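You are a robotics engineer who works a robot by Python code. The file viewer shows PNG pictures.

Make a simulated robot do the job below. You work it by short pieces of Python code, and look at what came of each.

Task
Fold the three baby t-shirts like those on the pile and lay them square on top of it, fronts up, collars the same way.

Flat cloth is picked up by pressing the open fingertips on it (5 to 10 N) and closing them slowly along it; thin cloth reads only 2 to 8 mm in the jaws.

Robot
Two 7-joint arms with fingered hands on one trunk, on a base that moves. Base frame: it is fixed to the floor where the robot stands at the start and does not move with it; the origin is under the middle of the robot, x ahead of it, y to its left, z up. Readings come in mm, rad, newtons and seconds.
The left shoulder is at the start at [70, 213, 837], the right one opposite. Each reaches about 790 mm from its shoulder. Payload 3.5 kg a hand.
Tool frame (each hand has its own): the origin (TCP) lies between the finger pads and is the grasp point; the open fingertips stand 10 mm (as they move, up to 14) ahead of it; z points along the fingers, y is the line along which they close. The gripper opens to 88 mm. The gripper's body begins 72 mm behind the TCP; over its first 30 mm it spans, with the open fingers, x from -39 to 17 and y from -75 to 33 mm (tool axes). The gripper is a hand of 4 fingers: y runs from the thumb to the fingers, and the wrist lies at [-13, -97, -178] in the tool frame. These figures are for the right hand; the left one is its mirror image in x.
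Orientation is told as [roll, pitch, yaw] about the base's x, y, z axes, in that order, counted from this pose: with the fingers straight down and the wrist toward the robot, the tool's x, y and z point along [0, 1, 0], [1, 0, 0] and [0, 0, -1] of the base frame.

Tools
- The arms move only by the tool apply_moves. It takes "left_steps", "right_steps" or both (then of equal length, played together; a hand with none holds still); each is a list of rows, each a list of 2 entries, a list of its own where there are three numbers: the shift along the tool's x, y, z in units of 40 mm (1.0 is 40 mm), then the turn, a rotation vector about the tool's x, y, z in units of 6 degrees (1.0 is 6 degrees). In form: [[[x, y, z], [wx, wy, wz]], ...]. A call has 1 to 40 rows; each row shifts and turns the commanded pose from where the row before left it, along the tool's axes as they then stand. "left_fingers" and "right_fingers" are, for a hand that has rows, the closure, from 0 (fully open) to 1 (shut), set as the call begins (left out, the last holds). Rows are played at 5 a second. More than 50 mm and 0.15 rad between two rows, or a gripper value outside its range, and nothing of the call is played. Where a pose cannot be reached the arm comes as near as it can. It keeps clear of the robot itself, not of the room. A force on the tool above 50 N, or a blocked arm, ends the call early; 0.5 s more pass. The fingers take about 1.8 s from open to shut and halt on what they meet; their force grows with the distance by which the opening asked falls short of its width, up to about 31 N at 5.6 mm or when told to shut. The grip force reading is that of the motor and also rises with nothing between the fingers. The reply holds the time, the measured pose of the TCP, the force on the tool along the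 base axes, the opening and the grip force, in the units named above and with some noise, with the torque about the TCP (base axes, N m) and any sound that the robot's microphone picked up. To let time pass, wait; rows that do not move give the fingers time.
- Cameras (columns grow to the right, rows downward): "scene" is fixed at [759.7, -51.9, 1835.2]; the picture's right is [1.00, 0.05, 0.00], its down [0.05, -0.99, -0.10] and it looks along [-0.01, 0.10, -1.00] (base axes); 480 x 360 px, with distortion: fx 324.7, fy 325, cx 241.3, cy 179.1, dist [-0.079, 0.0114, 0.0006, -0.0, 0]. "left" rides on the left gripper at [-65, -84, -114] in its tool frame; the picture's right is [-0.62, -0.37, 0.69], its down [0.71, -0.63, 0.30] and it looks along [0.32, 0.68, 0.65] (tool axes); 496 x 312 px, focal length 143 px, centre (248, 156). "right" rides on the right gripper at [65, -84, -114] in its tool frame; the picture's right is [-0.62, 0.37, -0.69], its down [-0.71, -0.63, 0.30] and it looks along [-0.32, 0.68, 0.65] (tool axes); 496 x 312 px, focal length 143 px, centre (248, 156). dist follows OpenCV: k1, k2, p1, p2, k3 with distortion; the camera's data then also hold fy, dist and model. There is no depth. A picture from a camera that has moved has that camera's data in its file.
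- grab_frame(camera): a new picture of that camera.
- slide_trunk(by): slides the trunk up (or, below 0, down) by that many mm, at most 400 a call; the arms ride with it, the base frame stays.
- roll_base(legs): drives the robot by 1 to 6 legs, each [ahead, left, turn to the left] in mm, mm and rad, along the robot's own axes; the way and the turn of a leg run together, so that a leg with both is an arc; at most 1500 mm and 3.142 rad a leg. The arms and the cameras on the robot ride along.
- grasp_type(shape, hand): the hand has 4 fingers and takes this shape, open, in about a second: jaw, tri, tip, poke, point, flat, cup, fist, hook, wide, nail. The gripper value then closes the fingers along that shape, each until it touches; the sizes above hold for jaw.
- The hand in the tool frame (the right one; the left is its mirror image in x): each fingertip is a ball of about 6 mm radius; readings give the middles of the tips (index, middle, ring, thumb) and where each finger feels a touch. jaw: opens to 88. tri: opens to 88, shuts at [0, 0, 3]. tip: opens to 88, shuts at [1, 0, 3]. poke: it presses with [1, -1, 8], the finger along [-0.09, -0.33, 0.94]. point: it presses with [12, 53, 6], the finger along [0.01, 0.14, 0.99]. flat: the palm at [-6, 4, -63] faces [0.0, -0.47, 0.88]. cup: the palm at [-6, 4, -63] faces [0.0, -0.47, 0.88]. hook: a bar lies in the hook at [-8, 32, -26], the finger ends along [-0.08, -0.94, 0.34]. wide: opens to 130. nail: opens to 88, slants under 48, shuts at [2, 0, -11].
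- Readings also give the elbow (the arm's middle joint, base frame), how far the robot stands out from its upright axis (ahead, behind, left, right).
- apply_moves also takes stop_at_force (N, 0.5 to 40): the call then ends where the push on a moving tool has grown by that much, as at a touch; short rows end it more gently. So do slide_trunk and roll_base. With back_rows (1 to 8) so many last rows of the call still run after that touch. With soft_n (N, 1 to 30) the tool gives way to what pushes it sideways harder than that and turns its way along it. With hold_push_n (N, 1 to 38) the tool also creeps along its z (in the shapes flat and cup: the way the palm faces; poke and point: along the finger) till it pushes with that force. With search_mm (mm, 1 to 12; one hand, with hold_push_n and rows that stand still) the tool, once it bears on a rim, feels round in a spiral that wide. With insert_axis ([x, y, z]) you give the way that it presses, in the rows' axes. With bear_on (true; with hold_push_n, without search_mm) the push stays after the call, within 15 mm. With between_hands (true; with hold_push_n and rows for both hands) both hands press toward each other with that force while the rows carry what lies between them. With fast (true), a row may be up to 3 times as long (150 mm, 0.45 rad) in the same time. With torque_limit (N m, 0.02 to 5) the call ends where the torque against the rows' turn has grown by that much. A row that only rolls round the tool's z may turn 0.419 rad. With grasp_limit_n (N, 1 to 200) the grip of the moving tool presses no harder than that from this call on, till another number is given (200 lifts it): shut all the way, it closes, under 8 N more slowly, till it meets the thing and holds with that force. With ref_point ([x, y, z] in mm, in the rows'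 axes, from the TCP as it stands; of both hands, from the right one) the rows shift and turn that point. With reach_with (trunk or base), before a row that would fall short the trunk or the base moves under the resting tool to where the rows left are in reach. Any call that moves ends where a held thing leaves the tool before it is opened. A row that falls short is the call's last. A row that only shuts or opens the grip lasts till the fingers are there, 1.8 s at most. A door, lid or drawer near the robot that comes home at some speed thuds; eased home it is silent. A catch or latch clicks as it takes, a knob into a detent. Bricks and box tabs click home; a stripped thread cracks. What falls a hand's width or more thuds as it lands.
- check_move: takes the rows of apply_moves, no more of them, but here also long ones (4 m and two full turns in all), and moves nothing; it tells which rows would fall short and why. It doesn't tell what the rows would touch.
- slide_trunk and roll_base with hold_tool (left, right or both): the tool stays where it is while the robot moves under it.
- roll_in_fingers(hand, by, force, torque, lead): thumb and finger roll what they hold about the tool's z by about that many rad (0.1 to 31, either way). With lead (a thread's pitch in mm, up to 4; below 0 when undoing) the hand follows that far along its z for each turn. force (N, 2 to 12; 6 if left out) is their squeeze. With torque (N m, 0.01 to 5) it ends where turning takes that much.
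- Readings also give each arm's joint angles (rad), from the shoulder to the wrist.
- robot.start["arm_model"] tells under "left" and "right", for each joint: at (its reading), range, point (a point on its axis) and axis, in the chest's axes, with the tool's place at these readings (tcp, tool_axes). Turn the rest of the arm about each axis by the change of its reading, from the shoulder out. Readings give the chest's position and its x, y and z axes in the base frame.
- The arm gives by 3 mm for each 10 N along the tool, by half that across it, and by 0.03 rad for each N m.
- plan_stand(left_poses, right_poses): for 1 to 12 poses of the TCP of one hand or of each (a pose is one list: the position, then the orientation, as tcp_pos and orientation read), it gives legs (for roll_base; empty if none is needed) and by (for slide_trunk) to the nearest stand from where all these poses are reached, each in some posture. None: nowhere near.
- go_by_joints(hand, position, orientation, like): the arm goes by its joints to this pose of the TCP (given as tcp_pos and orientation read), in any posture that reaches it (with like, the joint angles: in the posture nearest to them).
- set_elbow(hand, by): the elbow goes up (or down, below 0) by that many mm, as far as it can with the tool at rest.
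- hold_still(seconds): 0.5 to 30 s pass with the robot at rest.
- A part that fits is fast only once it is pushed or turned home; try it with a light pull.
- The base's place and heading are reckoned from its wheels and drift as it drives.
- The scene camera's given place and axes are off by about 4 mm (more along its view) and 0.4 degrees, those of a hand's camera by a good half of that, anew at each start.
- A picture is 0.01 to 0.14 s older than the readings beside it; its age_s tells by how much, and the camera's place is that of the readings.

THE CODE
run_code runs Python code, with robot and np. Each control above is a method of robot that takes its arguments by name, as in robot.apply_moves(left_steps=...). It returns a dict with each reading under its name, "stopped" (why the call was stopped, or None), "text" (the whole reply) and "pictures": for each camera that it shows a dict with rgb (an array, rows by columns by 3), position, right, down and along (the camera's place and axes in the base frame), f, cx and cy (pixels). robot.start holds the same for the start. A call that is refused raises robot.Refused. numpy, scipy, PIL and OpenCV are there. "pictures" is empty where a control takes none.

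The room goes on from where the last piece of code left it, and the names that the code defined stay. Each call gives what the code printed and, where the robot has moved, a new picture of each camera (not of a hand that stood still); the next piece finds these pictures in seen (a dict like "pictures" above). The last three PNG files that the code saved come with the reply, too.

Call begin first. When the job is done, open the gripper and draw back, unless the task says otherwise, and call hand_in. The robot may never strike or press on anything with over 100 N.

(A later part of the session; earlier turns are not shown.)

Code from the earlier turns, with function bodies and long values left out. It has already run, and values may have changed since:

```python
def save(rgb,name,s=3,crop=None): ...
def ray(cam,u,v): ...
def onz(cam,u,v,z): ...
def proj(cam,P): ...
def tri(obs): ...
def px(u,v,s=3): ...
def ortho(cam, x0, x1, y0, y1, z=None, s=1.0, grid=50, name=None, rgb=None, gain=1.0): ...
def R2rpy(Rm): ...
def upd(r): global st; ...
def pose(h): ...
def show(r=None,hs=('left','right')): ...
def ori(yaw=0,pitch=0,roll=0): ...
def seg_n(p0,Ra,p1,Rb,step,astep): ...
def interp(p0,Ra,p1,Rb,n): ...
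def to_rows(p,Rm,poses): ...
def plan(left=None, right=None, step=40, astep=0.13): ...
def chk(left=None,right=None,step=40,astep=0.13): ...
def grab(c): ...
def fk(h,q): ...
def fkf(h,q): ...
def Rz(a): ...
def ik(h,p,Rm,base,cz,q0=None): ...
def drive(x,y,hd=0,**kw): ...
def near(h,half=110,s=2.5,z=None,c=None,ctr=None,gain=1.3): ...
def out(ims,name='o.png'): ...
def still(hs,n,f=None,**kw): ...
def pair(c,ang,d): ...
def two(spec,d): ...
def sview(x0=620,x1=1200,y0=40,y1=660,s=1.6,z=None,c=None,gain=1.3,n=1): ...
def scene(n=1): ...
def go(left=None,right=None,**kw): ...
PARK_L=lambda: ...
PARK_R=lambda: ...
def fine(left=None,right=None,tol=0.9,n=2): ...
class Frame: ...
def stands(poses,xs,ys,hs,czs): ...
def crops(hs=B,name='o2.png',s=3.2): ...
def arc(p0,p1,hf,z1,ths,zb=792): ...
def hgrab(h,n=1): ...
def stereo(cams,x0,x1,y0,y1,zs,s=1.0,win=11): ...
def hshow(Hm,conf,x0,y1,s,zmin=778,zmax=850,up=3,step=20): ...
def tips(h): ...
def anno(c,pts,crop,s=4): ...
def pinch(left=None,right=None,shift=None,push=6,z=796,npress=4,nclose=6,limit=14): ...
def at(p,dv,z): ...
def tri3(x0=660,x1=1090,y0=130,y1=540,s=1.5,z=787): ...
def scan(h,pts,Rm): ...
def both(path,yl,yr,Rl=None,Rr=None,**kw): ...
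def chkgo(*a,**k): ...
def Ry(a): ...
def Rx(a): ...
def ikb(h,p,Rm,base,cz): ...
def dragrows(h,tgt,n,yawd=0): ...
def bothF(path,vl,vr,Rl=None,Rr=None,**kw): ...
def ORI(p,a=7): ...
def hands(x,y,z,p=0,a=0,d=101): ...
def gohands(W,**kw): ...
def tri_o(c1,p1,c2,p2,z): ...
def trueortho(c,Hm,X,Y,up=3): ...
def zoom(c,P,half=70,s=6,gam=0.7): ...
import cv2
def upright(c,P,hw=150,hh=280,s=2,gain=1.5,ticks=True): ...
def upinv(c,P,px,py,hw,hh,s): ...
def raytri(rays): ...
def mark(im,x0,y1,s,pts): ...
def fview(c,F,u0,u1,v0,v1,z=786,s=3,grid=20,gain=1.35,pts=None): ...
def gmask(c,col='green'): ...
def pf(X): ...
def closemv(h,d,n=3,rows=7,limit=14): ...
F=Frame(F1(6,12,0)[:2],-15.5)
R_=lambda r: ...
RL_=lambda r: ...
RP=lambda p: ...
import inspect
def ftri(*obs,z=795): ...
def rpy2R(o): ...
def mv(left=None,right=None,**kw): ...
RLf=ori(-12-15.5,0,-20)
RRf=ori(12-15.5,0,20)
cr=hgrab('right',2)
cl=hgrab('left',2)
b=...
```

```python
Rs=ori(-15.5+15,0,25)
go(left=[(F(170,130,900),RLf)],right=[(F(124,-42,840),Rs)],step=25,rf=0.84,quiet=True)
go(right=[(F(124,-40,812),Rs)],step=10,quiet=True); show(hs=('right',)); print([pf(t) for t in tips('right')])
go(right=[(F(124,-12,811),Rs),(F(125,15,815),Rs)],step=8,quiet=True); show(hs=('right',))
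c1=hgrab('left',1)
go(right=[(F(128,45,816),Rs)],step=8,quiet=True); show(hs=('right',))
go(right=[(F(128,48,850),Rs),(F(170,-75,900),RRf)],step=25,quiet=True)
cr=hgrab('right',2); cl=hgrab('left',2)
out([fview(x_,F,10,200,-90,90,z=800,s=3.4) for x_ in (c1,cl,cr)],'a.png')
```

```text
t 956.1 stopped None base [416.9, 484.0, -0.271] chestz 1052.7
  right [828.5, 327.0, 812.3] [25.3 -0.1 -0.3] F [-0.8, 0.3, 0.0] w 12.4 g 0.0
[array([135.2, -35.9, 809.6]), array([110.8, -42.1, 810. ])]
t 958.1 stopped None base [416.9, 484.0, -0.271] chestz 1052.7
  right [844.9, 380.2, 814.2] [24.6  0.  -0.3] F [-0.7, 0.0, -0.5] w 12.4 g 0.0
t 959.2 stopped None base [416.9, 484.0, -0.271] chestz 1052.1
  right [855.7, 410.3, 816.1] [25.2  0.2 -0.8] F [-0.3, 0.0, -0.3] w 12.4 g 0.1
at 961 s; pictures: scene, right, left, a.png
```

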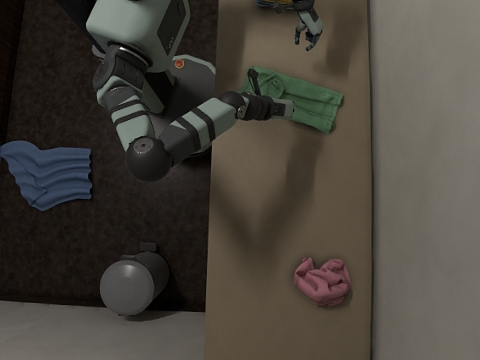

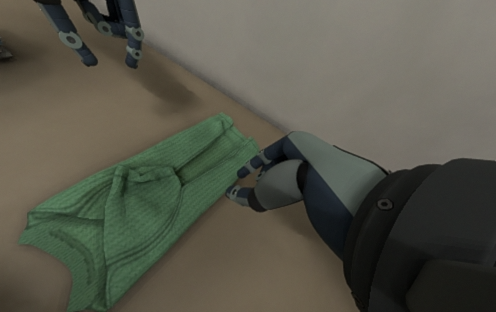

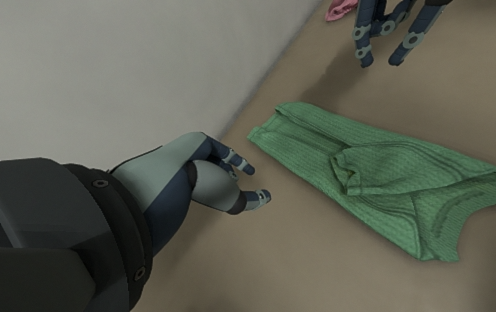

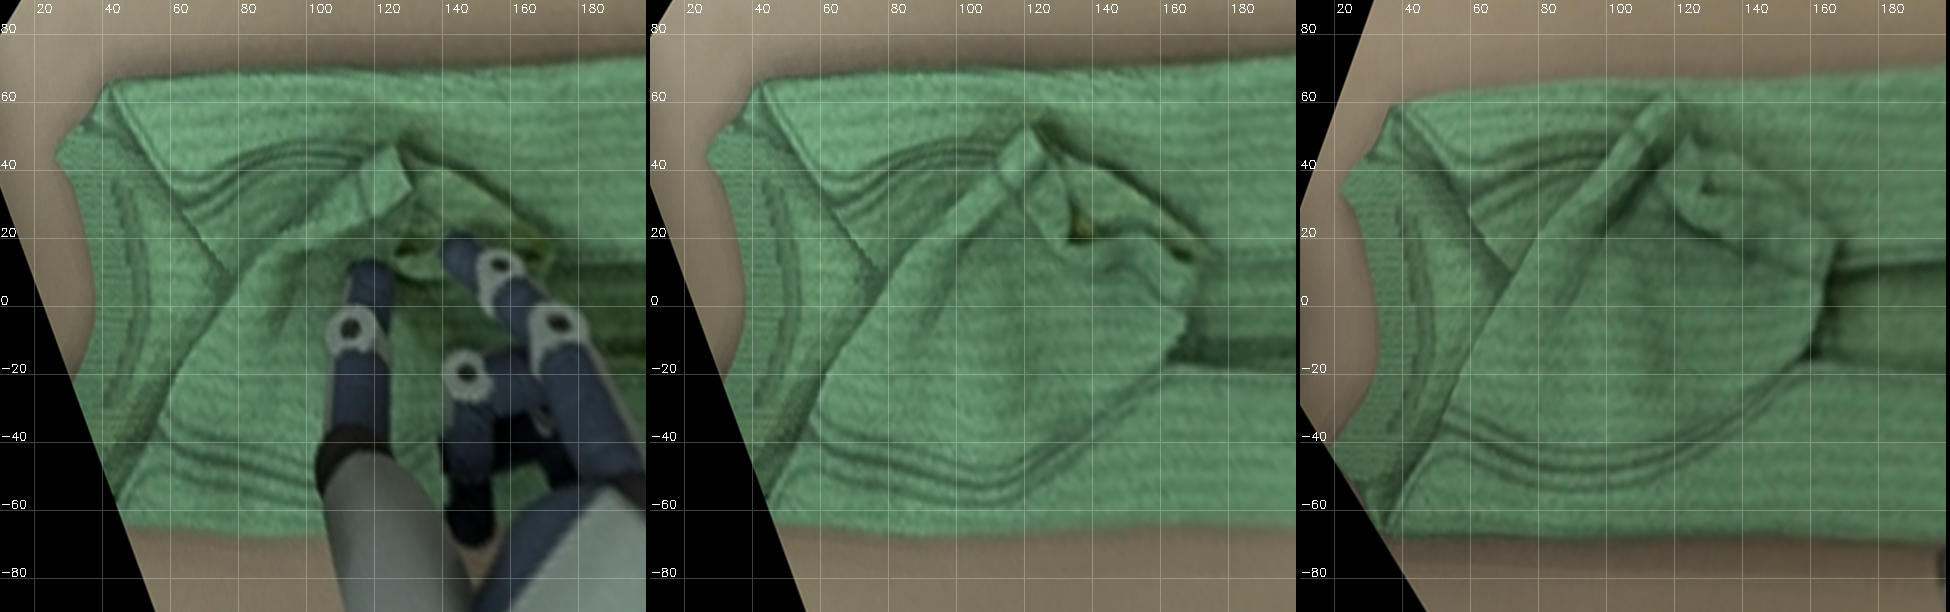

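```python
go(left=[(F(300,52,845),RLf)],right=[(F(300,-49,845),RRf)],step=30,lf=0.72,rf=0.74,quiet=True); show()
cr=hgrab('right',2); cl=hgrab('left',2)
out([fview(cl,F,250,390,-100,100,z=786,s=5,grid=10,pts=tips('left')),fview(cr,F,250,390,-100,100,z=786,s=5,grid=10,pts=tips('right'))],'a.png')
out([cv2.resize(cl['rgb'],None,fx=2,fy=2),cv2.resize(cr['rgb'],None,fx=2,fy=2)],'c.png')
```

```text
t 963.2 stopped None base [416.8, 484.0, -0.271] chestz 1052.5
  left [1021.0, 369.2, 847.0] [-19.9   0.  -27.4] F [-0.1, 0.1, -0.5] w 20.6 g 0.1
  right [993.7, 270.6, 846.5] [20.  -0.2 -3.3] F [-1.1, -0.8, 0.5] w 22.0 g 0.0
at 963 s; pictures: scene, right, left, a.png, c.png
```

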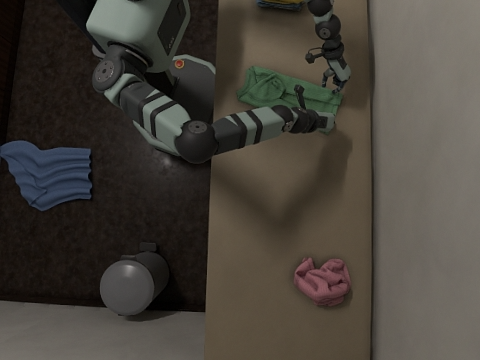

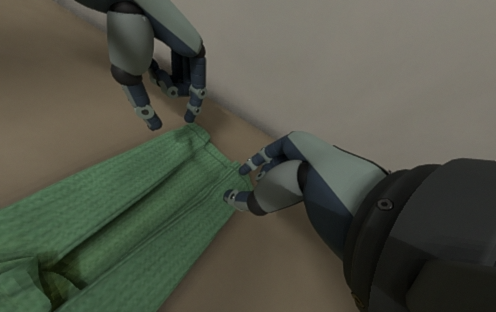

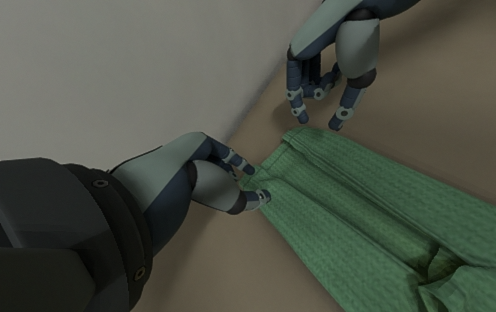

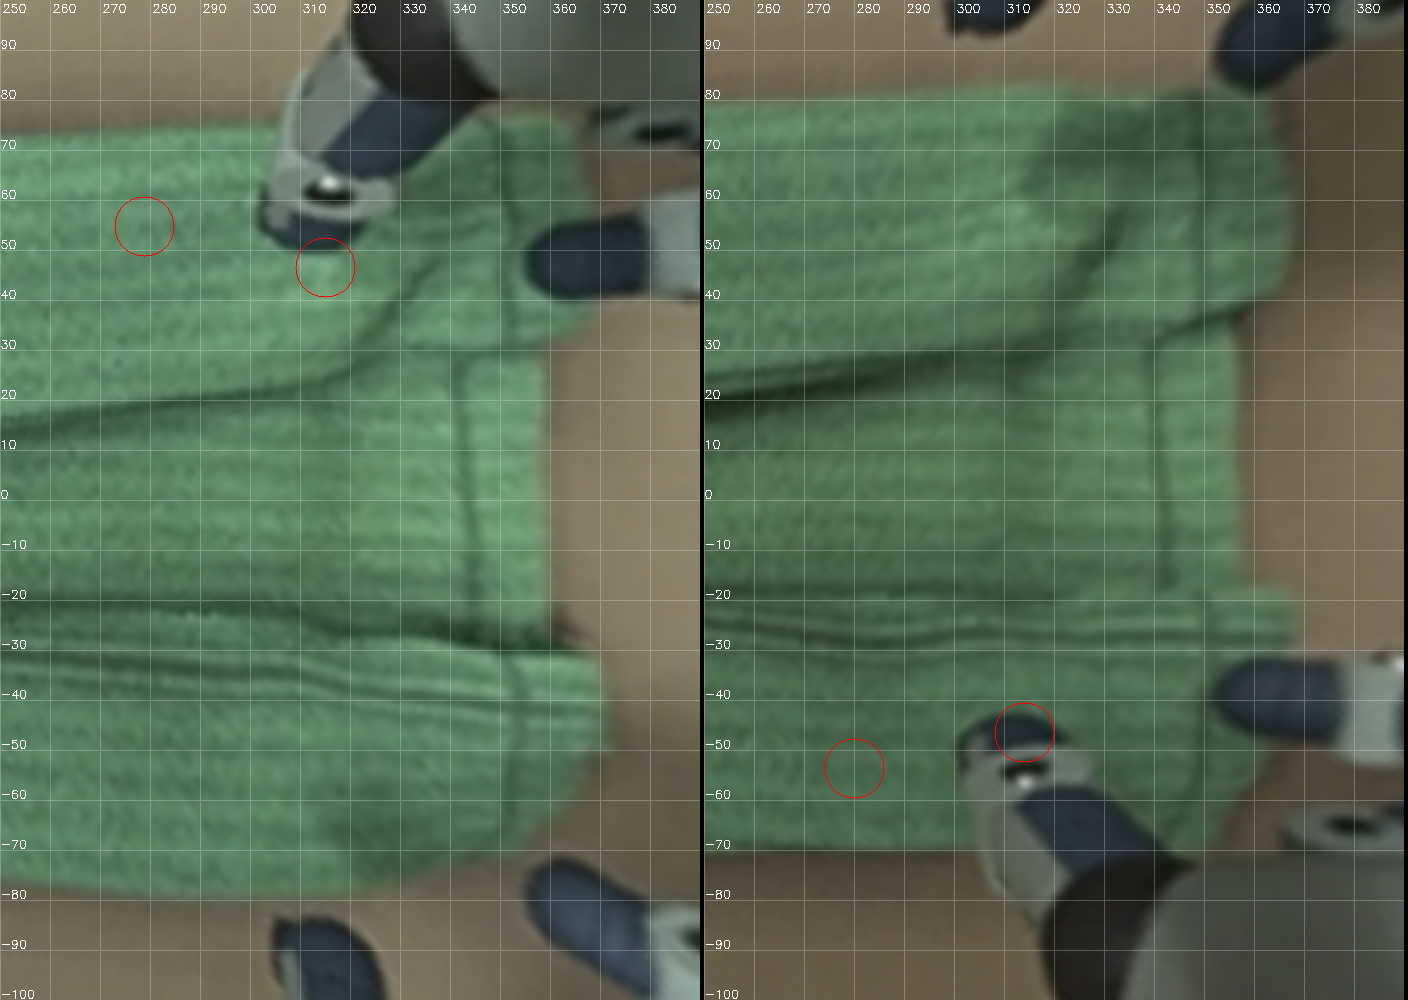

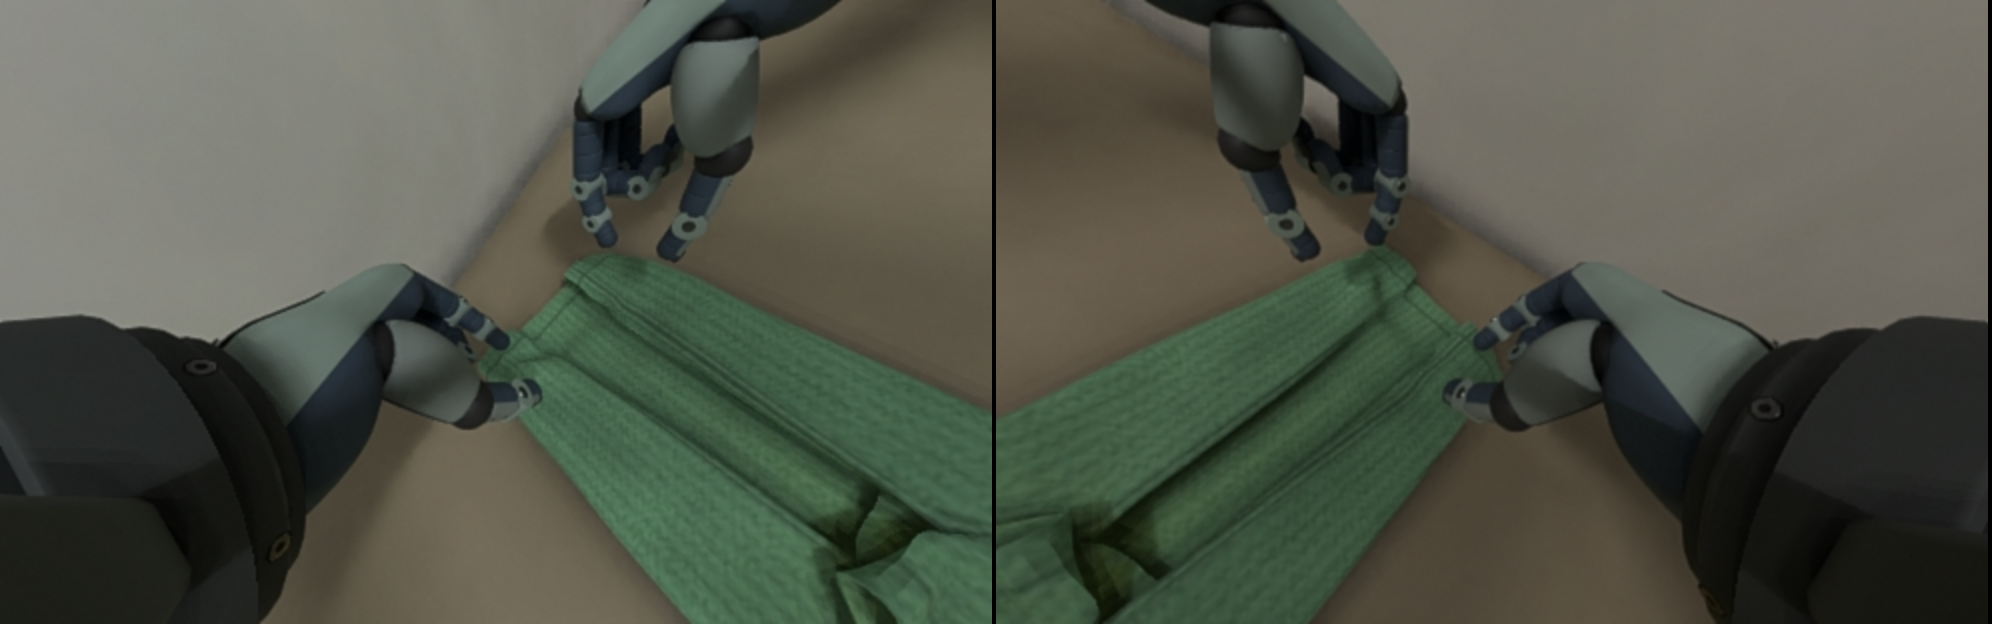

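```python
go(left=[(F(334,54,825),RLf)],right=[(F(334,-50,825),RRf)],step=20,lf=0.71,rf=0.73,quiet=True)
fine(left=(F(334,54,825),RLf),right=(F(334,-50,825),RRf))
print([pf(t) for t in tips('left')],[pf(t) for t in tips('right')])
pinch(left=(F(334,54,0),RLf),right=(F(334,-50,0),RRf),push=7,z=797)
go(left=[(F(330,54,830),RLf)],right=[(F(330,-50,830),RRf)],step=10,quiet=True); show()
cr=hgrab('right',2); cl=hgrab('left',2)
out([cv2.resize(cl['rgb'],None,fx=2,fy=2),cv2.resize(cr['rgb'],None,fx=2,fy=2)],'c.png')
```

```text
[array([351.4,  47.6, 821.5]), array([315.2,  55.7, 821.9])] [array([351.5, -46.5, 821.1]), array([317.5, -53.7, 821.5])]
t 969.2 stopped None base [416.9, 484.0, -0.271] chestz 1057.1
  left [1056.3, 359.4, 792.4] [-19.7  -0.4 -27.4] F [0.4, 1.5, 5.3] w 26.4 g 0.1
  right [1029.7, 265.1, 793.1] [20.5 -0.6 -3.7] F [0.0, -1.9, 5.7] w 23.0 g 0.0
t 970.9 stopped None base [416.9, 484.0, -0.271] chestz 1057.1
  left [1056.3, 357.6, 794.3] [-19.8  -0.5 -27.4] F [-0.7, -1.0, 6.7] w 0.0 g 13.9
  right [1027.9, 265.0, 793.0] [20.6 -0.7 -3.8] F [-0.5, 1.5, 6.6] w 0.0 g 14.2
[[[-0.5, 5.3, 4.3], [-0.5, -8.3, 3.4]], [[0.8, 3.5, 3.1], [0.6, -9.9, 3.4]]]
!! off target left 6.1 time_s: 972.3
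left_tcp_pos: [1053.9, 364.6, 824.3]
left_orientation: [-0.35, 0.002, -0.478]
left_contact_force: [1.0, -0.3, 0.1]
left_ft_torque: [0.01, -0.02, -0.03]
left_width: 0.0
left_grip_force: 13.8
left_shape: tip
left_fingertips: [[-0.5, 5.3, 4.3], [6.7, -1.8, -49.1], [21.2, -4.3, -54.6], [-0
t 972.3 stopped None base [416.9, 484.0, -0.271] chestz 1056.8
  left [1053.9, 364.6, 824.3] [-20.1   0.1 -27.4] F [1.0, -0.3, 0.1] w 0.0 g 13.8
  right [1026.9, 262.6, 826.0] [19.7  0.3 -3.5] F [-0.2, 0.9, 0.1] w 0.0 g 14.2
at 972 s; pictures: scene, right, left, c.png
```

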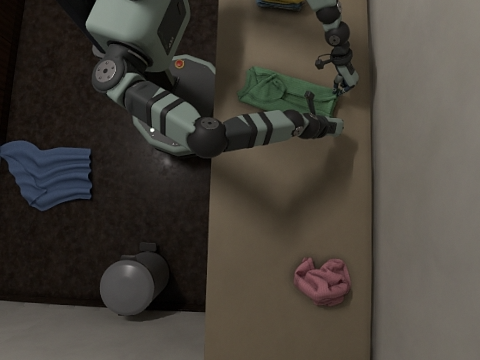

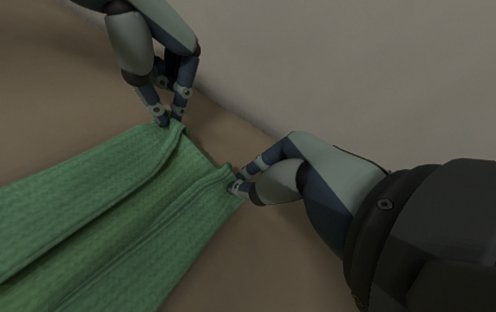

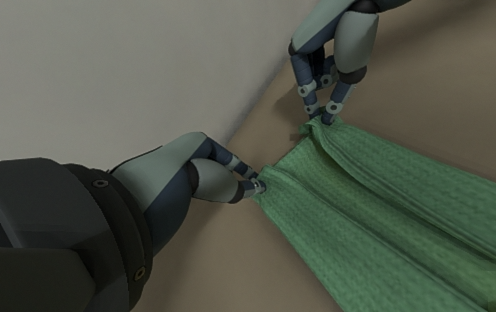

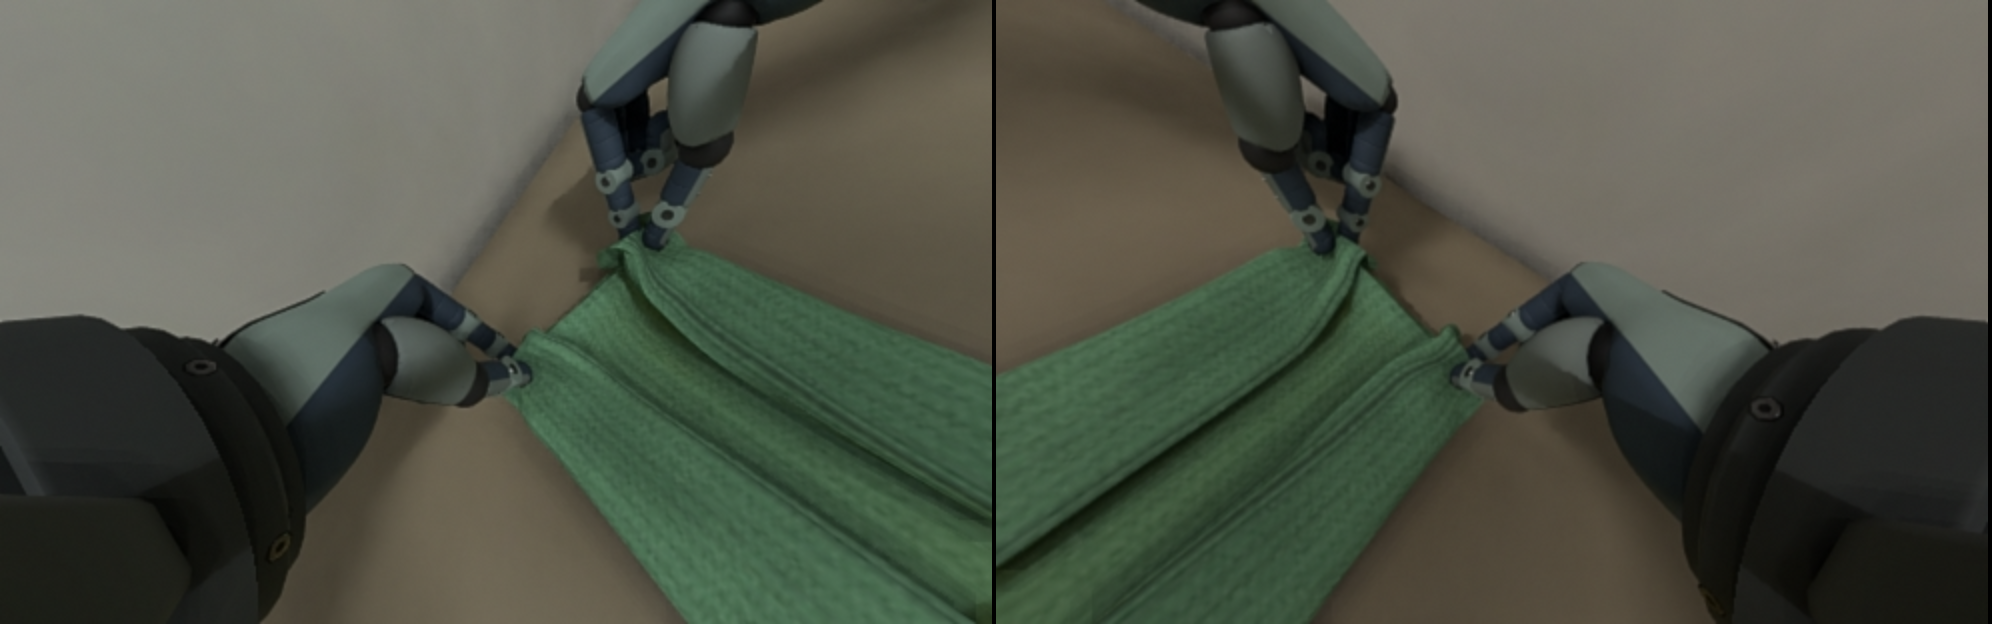

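```python
bothF([(315,855),(290,880)],54,-50,RLf,RRf,step=15,quiet=True); show()
cr=hgrab('right',2); cl=hgrab('left',2)
out([cv2.resize(cl['rgb'],None,fx=2,fy=2),cv2.resize(cr['rgb'],None,fx=2,fy=2)],'c.png')
out([upright(cl,F(290,0,840),hw=120,hh=80,s=4),upright(cr,F(290,0,840),hw=120,hh=80,s=4)],'a.png')
```

```text
t 974.0 stopped None base [416.9, 484.0, -0.271] chestz 1057.4
  left [1011.8, 373.0, 880.3] [-20.1   0.2 -27.5] F [0.2, 0.7, -0.4] w 0.0 g 14.2
  right [984.8, 273.4, 881.5] [19.7 -0.2 -3.4] F [-0.2, -0.5, -0.9] w 0.0 g 14.3
at 974 s; pictures: scene, right, left, c.png, a.png
```

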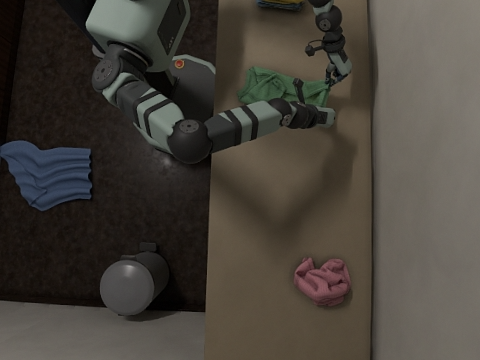

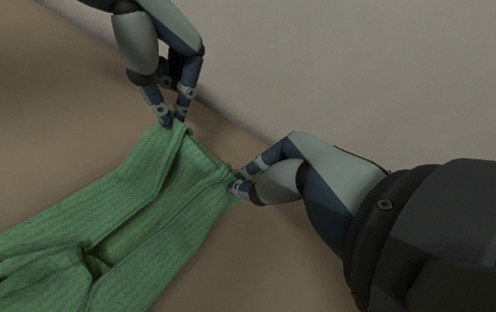

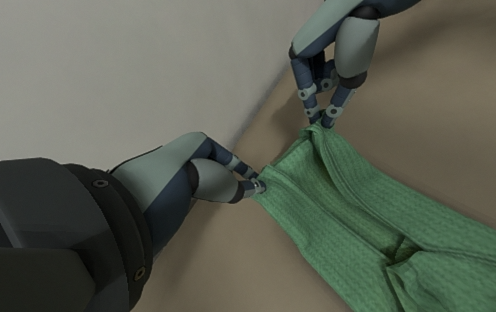

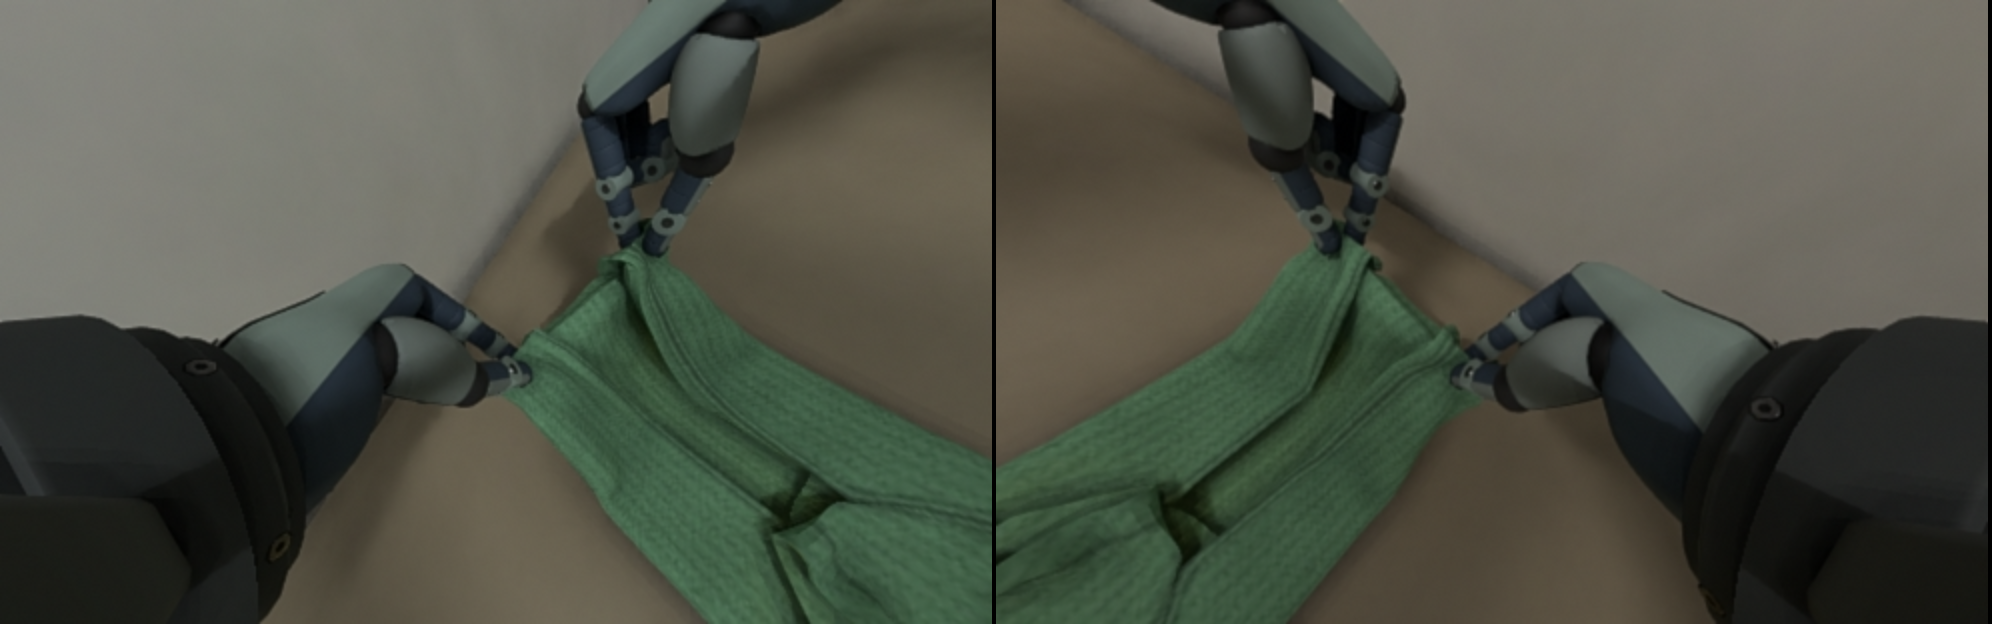

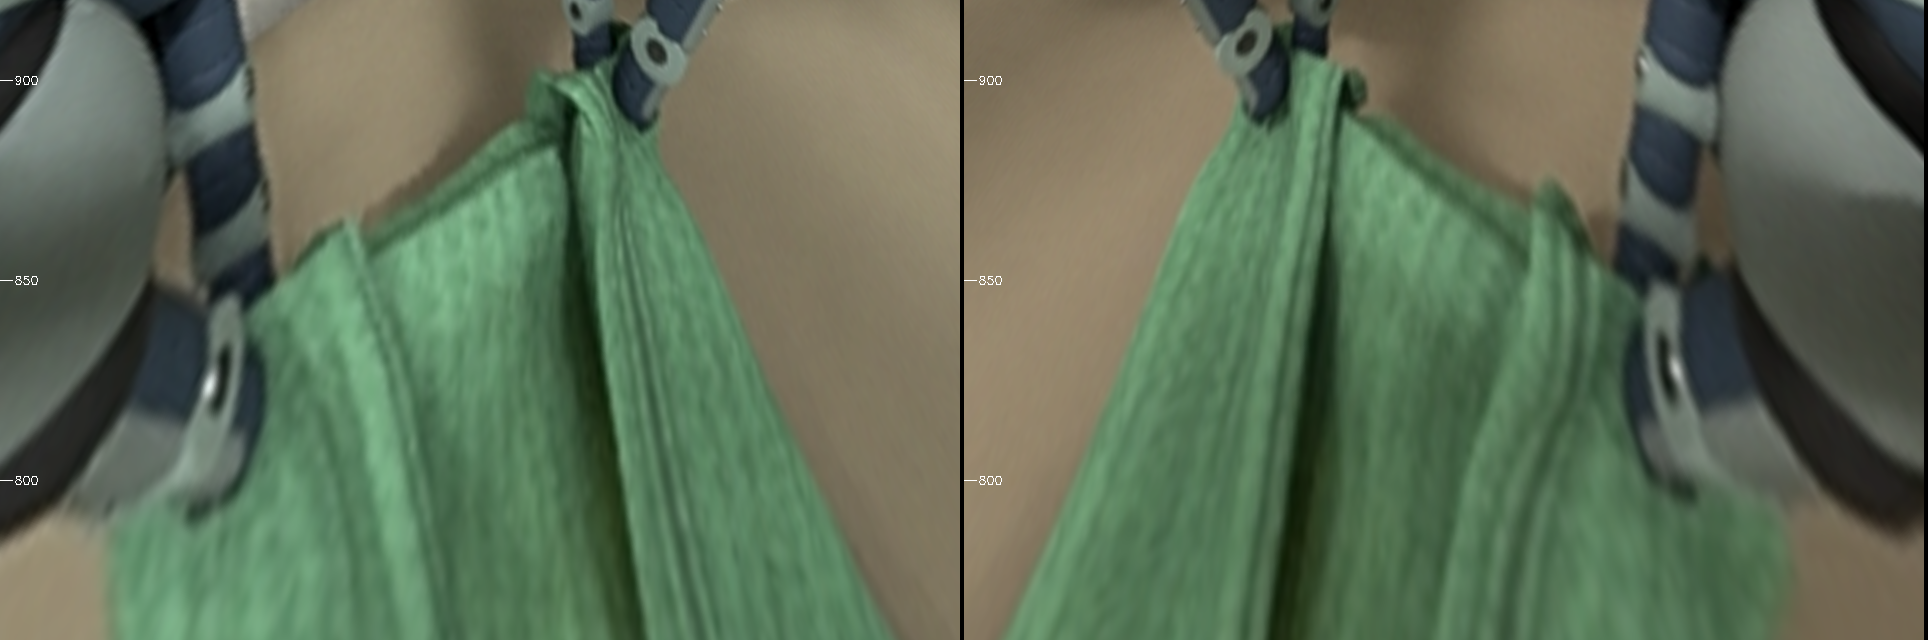

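```python
bothF([(255,900),(225,912),(195,914)],54,-50,RLf,RRf,step=15,quiet=True); show()
r=upd(robot.roll_base(legs=[[-70,0,0]],hold_tool='both')); show()
print(pf(pose('left')[0]),pf(pose('right')[0]))
bothF([(165,905),(135,885),(110,860)],53,-51,RLf,RRf,step=15,quiet=True); show()
cr=hgrab('right',2); cl=hgrab('left',2)
out([cv2.resize(cl['rgb'],None,fx=2,fy=2),cv2.resize(cr['rgb'],None,fx=2,fy=2)],'c.png')
out([fview(scene(2),F,-20,300,-130,130,z=795,s=3)],'a.png')
```

```text
t 976.5 stopped None base [416.9, 484.0, -0.271] chestz 1054.6
  left [921.9, 399.7, 913.1] [-20.1   0.2 -27.5] F [0.8, -0.1, 0.2] w 0.0 g 14.1
  right [893.9, 298.4, 912.3] [20.3  0.1 -3.5] F [-0.5, -0.4, -0.4] w 0.0 g 14.4
t 978.6 stopped None base [348.5, 503.0, -0.267] chestz 1055.3
  left [923.8, 401.5, 912.0] [-19.9   0.1 -27.4] F [-1.0, 0.3, -0.6] w 0.0 g 14.4
  right [895.2, 300.1, 911.8] [20.2  0.1 -3.4] F [-0.1, -0.4, 0.4] w 0.0 g 14.4
[195.7  56.6 912. ] [195.3 -48.7 911.8]
t 980.9 stopped None base [348.6, 503.0, -0.267] chestz 1054.8
  left [839.6, 420.8, 861.0] [-19.9   0.  -27.4] F [0.8, -0.4, 0.0] w 0.0 g 14.0
  right [811.4, 321.0, 860.8] [20.3 -0.1 -3.3] F [0.3, -0.2, 0.3] w 0.0 g 14.4
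at 981 s; pictures: scene, right, left, c.png, a.png
```

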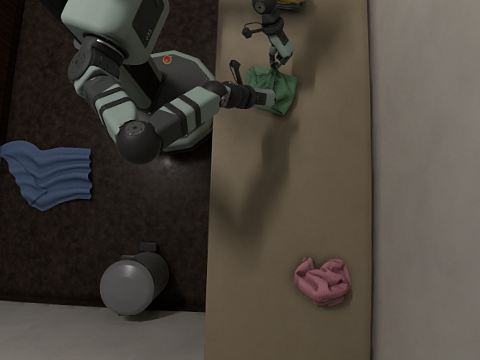

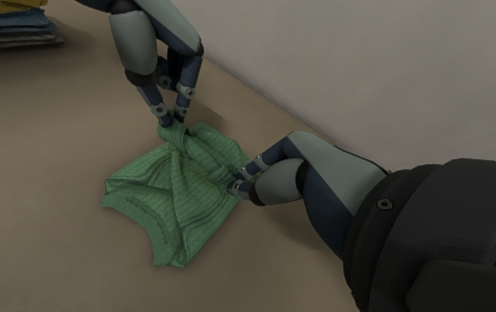

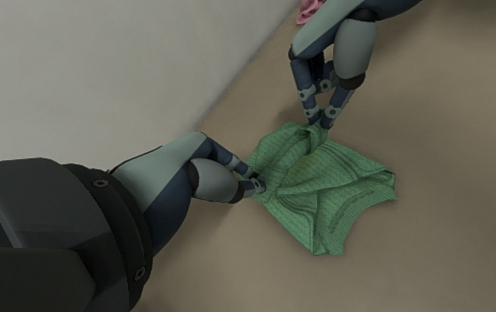

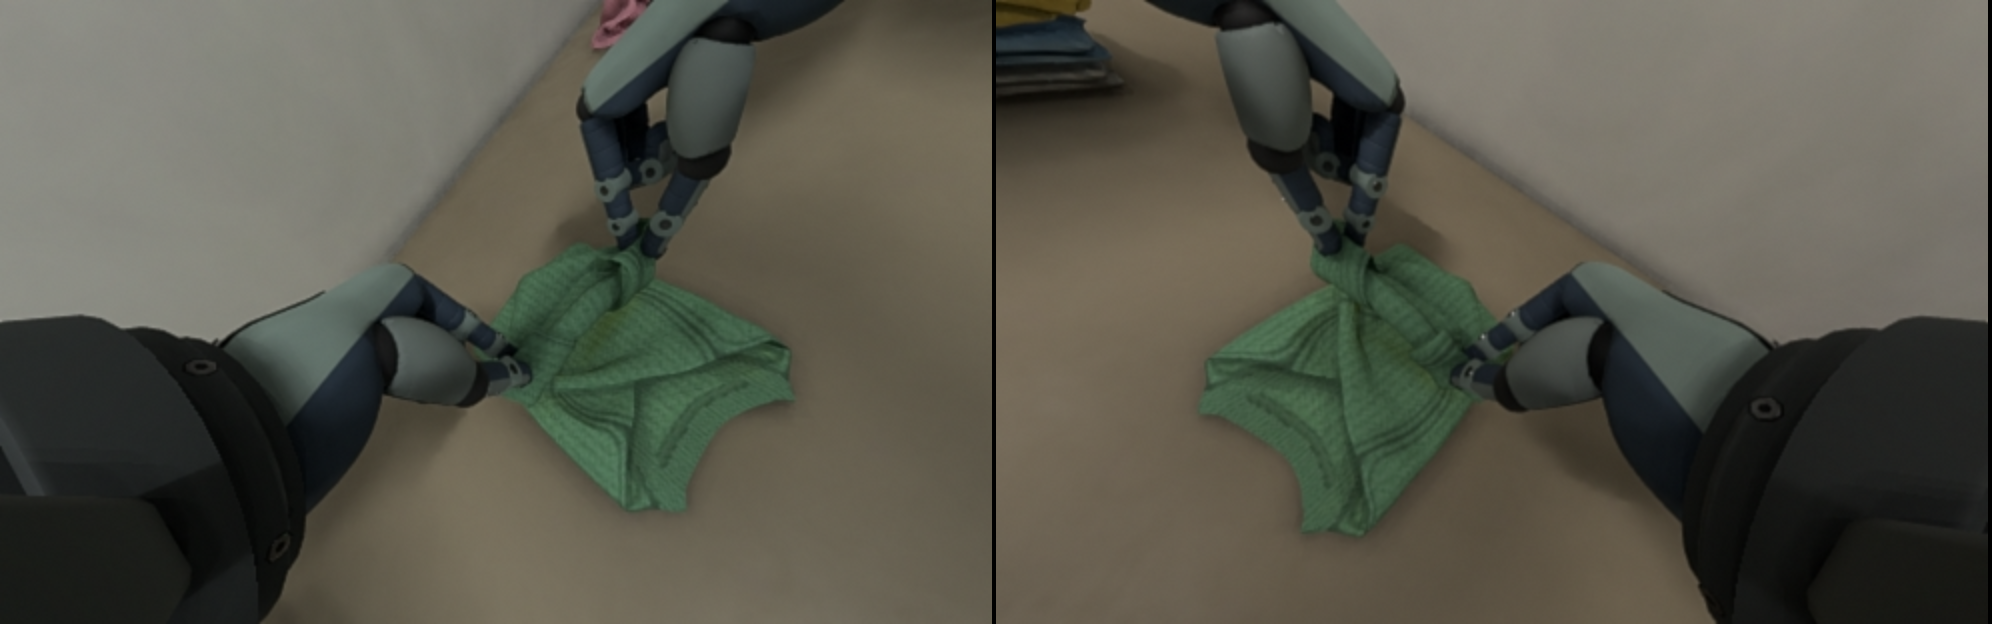

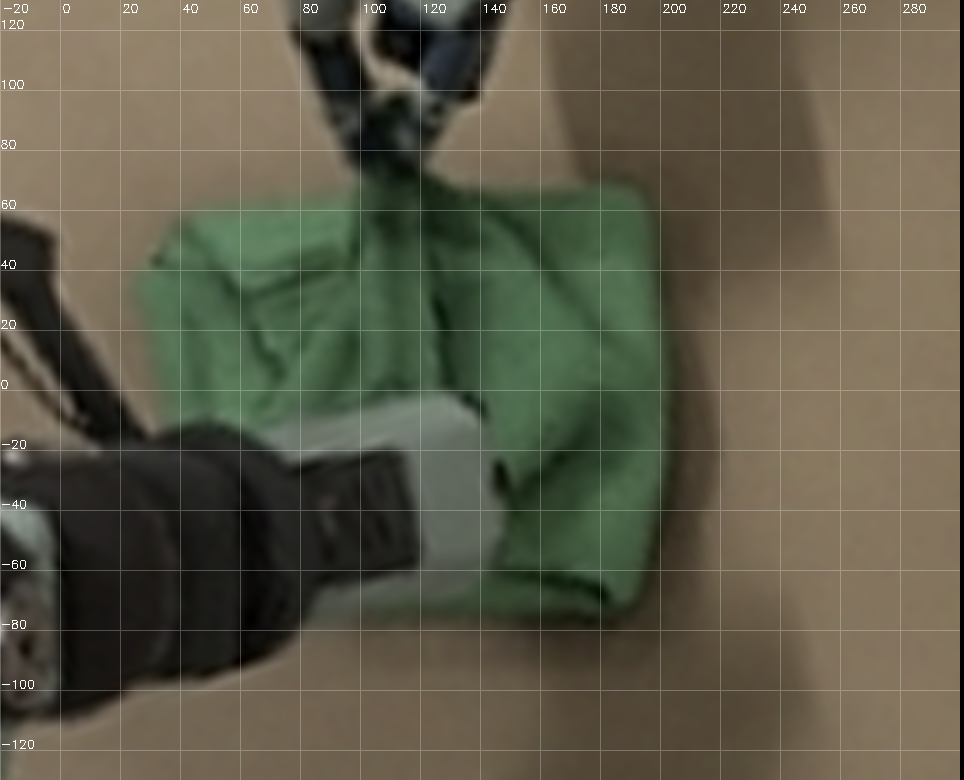

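```python
bothF([(95,842),(83,824)],53,-51,RLf,RRf,step=10,quiet=True); show()
cr=hgrab('right',2); cl=hgrab('left',2)
out([cv2.resize(cl['rgb'],None,fx=2,fy=2),cv2.resize(cr['rgb'],None,fx=2,fy=2)],'c.png')
out([fview(scene(2),F,-10,230,-110,110,z=800,s=3),fview(cl,F,-10,200,-110,110,z=790,s=3),fview(cr,F,-10,200,-110,110,z=790,s=3)],'a.png')
```

```text
t 982.8 stopped None base [348.6, 503.0, -0.267] chestz 1054.3
  left [814.1, 426.5, 825.1] [-19.9   0.  -27.4] F [0.9, -0.2, 0.0] w 0.0 g 13.8
  right [786.0, 328.0, 824.6] [19.8  0.1 -3.3] F [0.0, 0.0, 0.3] w 0.0 g 13.7
at 983 s; pictures: scene, right, left, c.png, a.png
```

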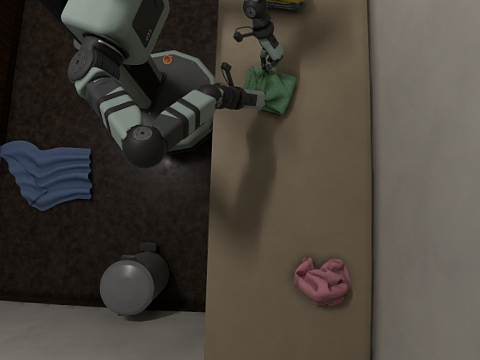

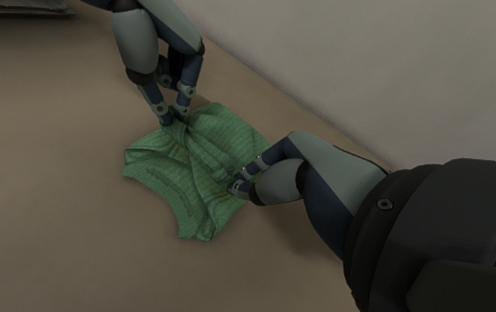

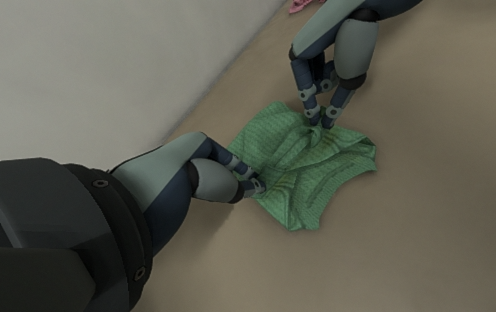

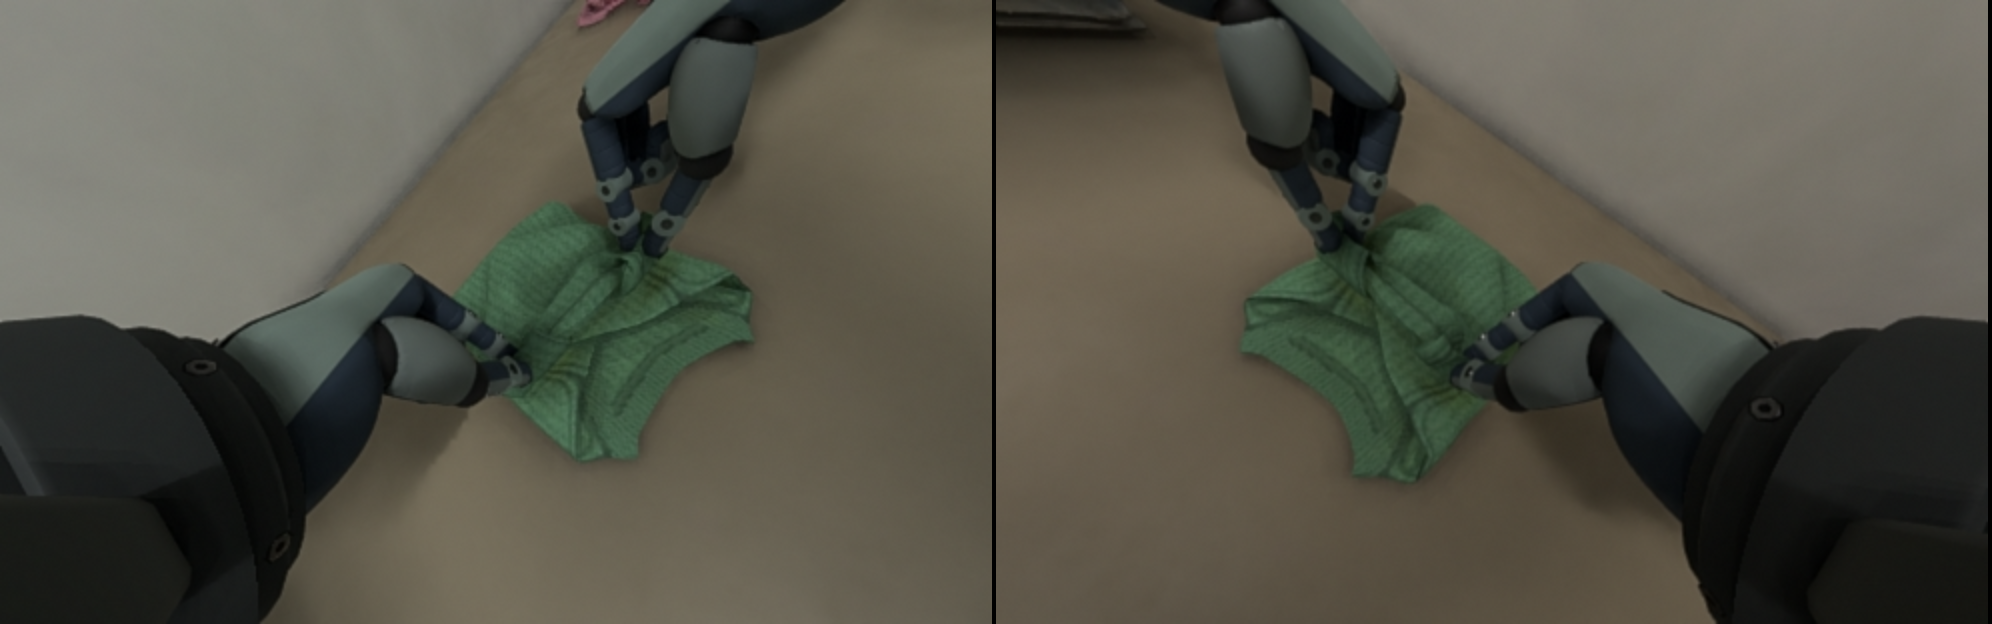

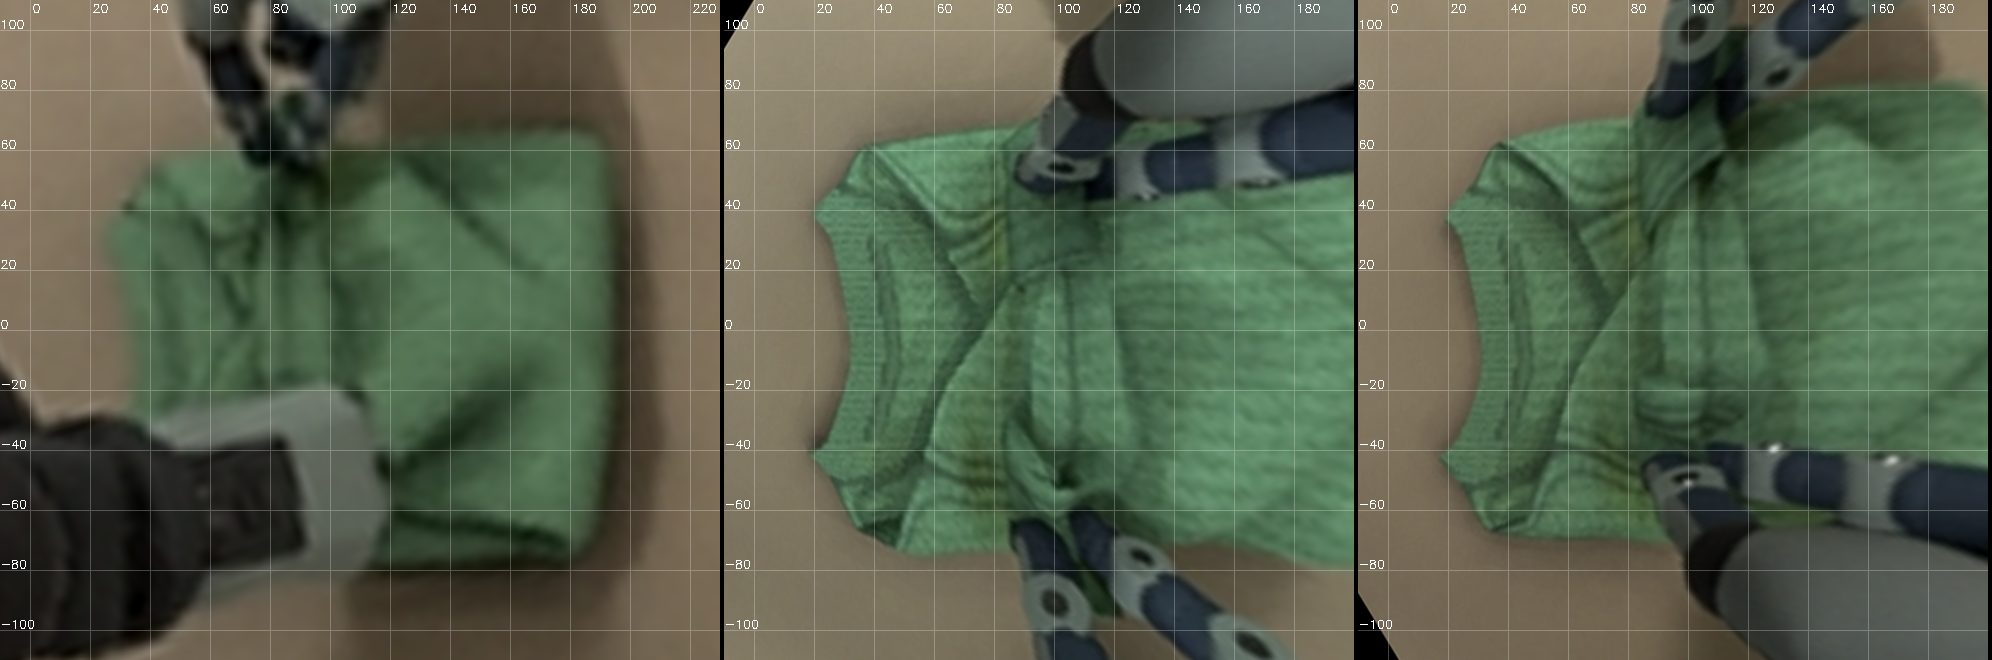

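```python
still(('left','right'),3,f=0.66)
bothF([(83,850),(100,900)],55,-53,RLf,RRf,step=12,quiet=True); show()
cr=hgrab('right',2); cl=hgrab('left',2)
out([cv2.resize(cl['rgb'],None,fx=2,fy=2),cv2.resize(cr['rgb'],None,fx=2,fy=2)],'c.png')
out([fview(cl,F,-10,220,-110,110,z=805,s=4),fview(cr,F,-10,220,-110,110,z=805,s=4)],'a.png')
```

```text
t 986.9 stopped None base [348.6, 503.0, -0.267] chestz 1054.3
  left [830.2, 426.8, 898.7] [-20.1   0.2 -27.9] F [0.3, 0.5, 0.2] w 32.7 g 0.0
  right [802.9, 320.7, 898.7] [19.9  0.1 -4. ] F [-0.5, 0.6, 0.8] w 31.4 g 0.1
at 987 s; pictures: scene, right, left, c.png, a.png
```

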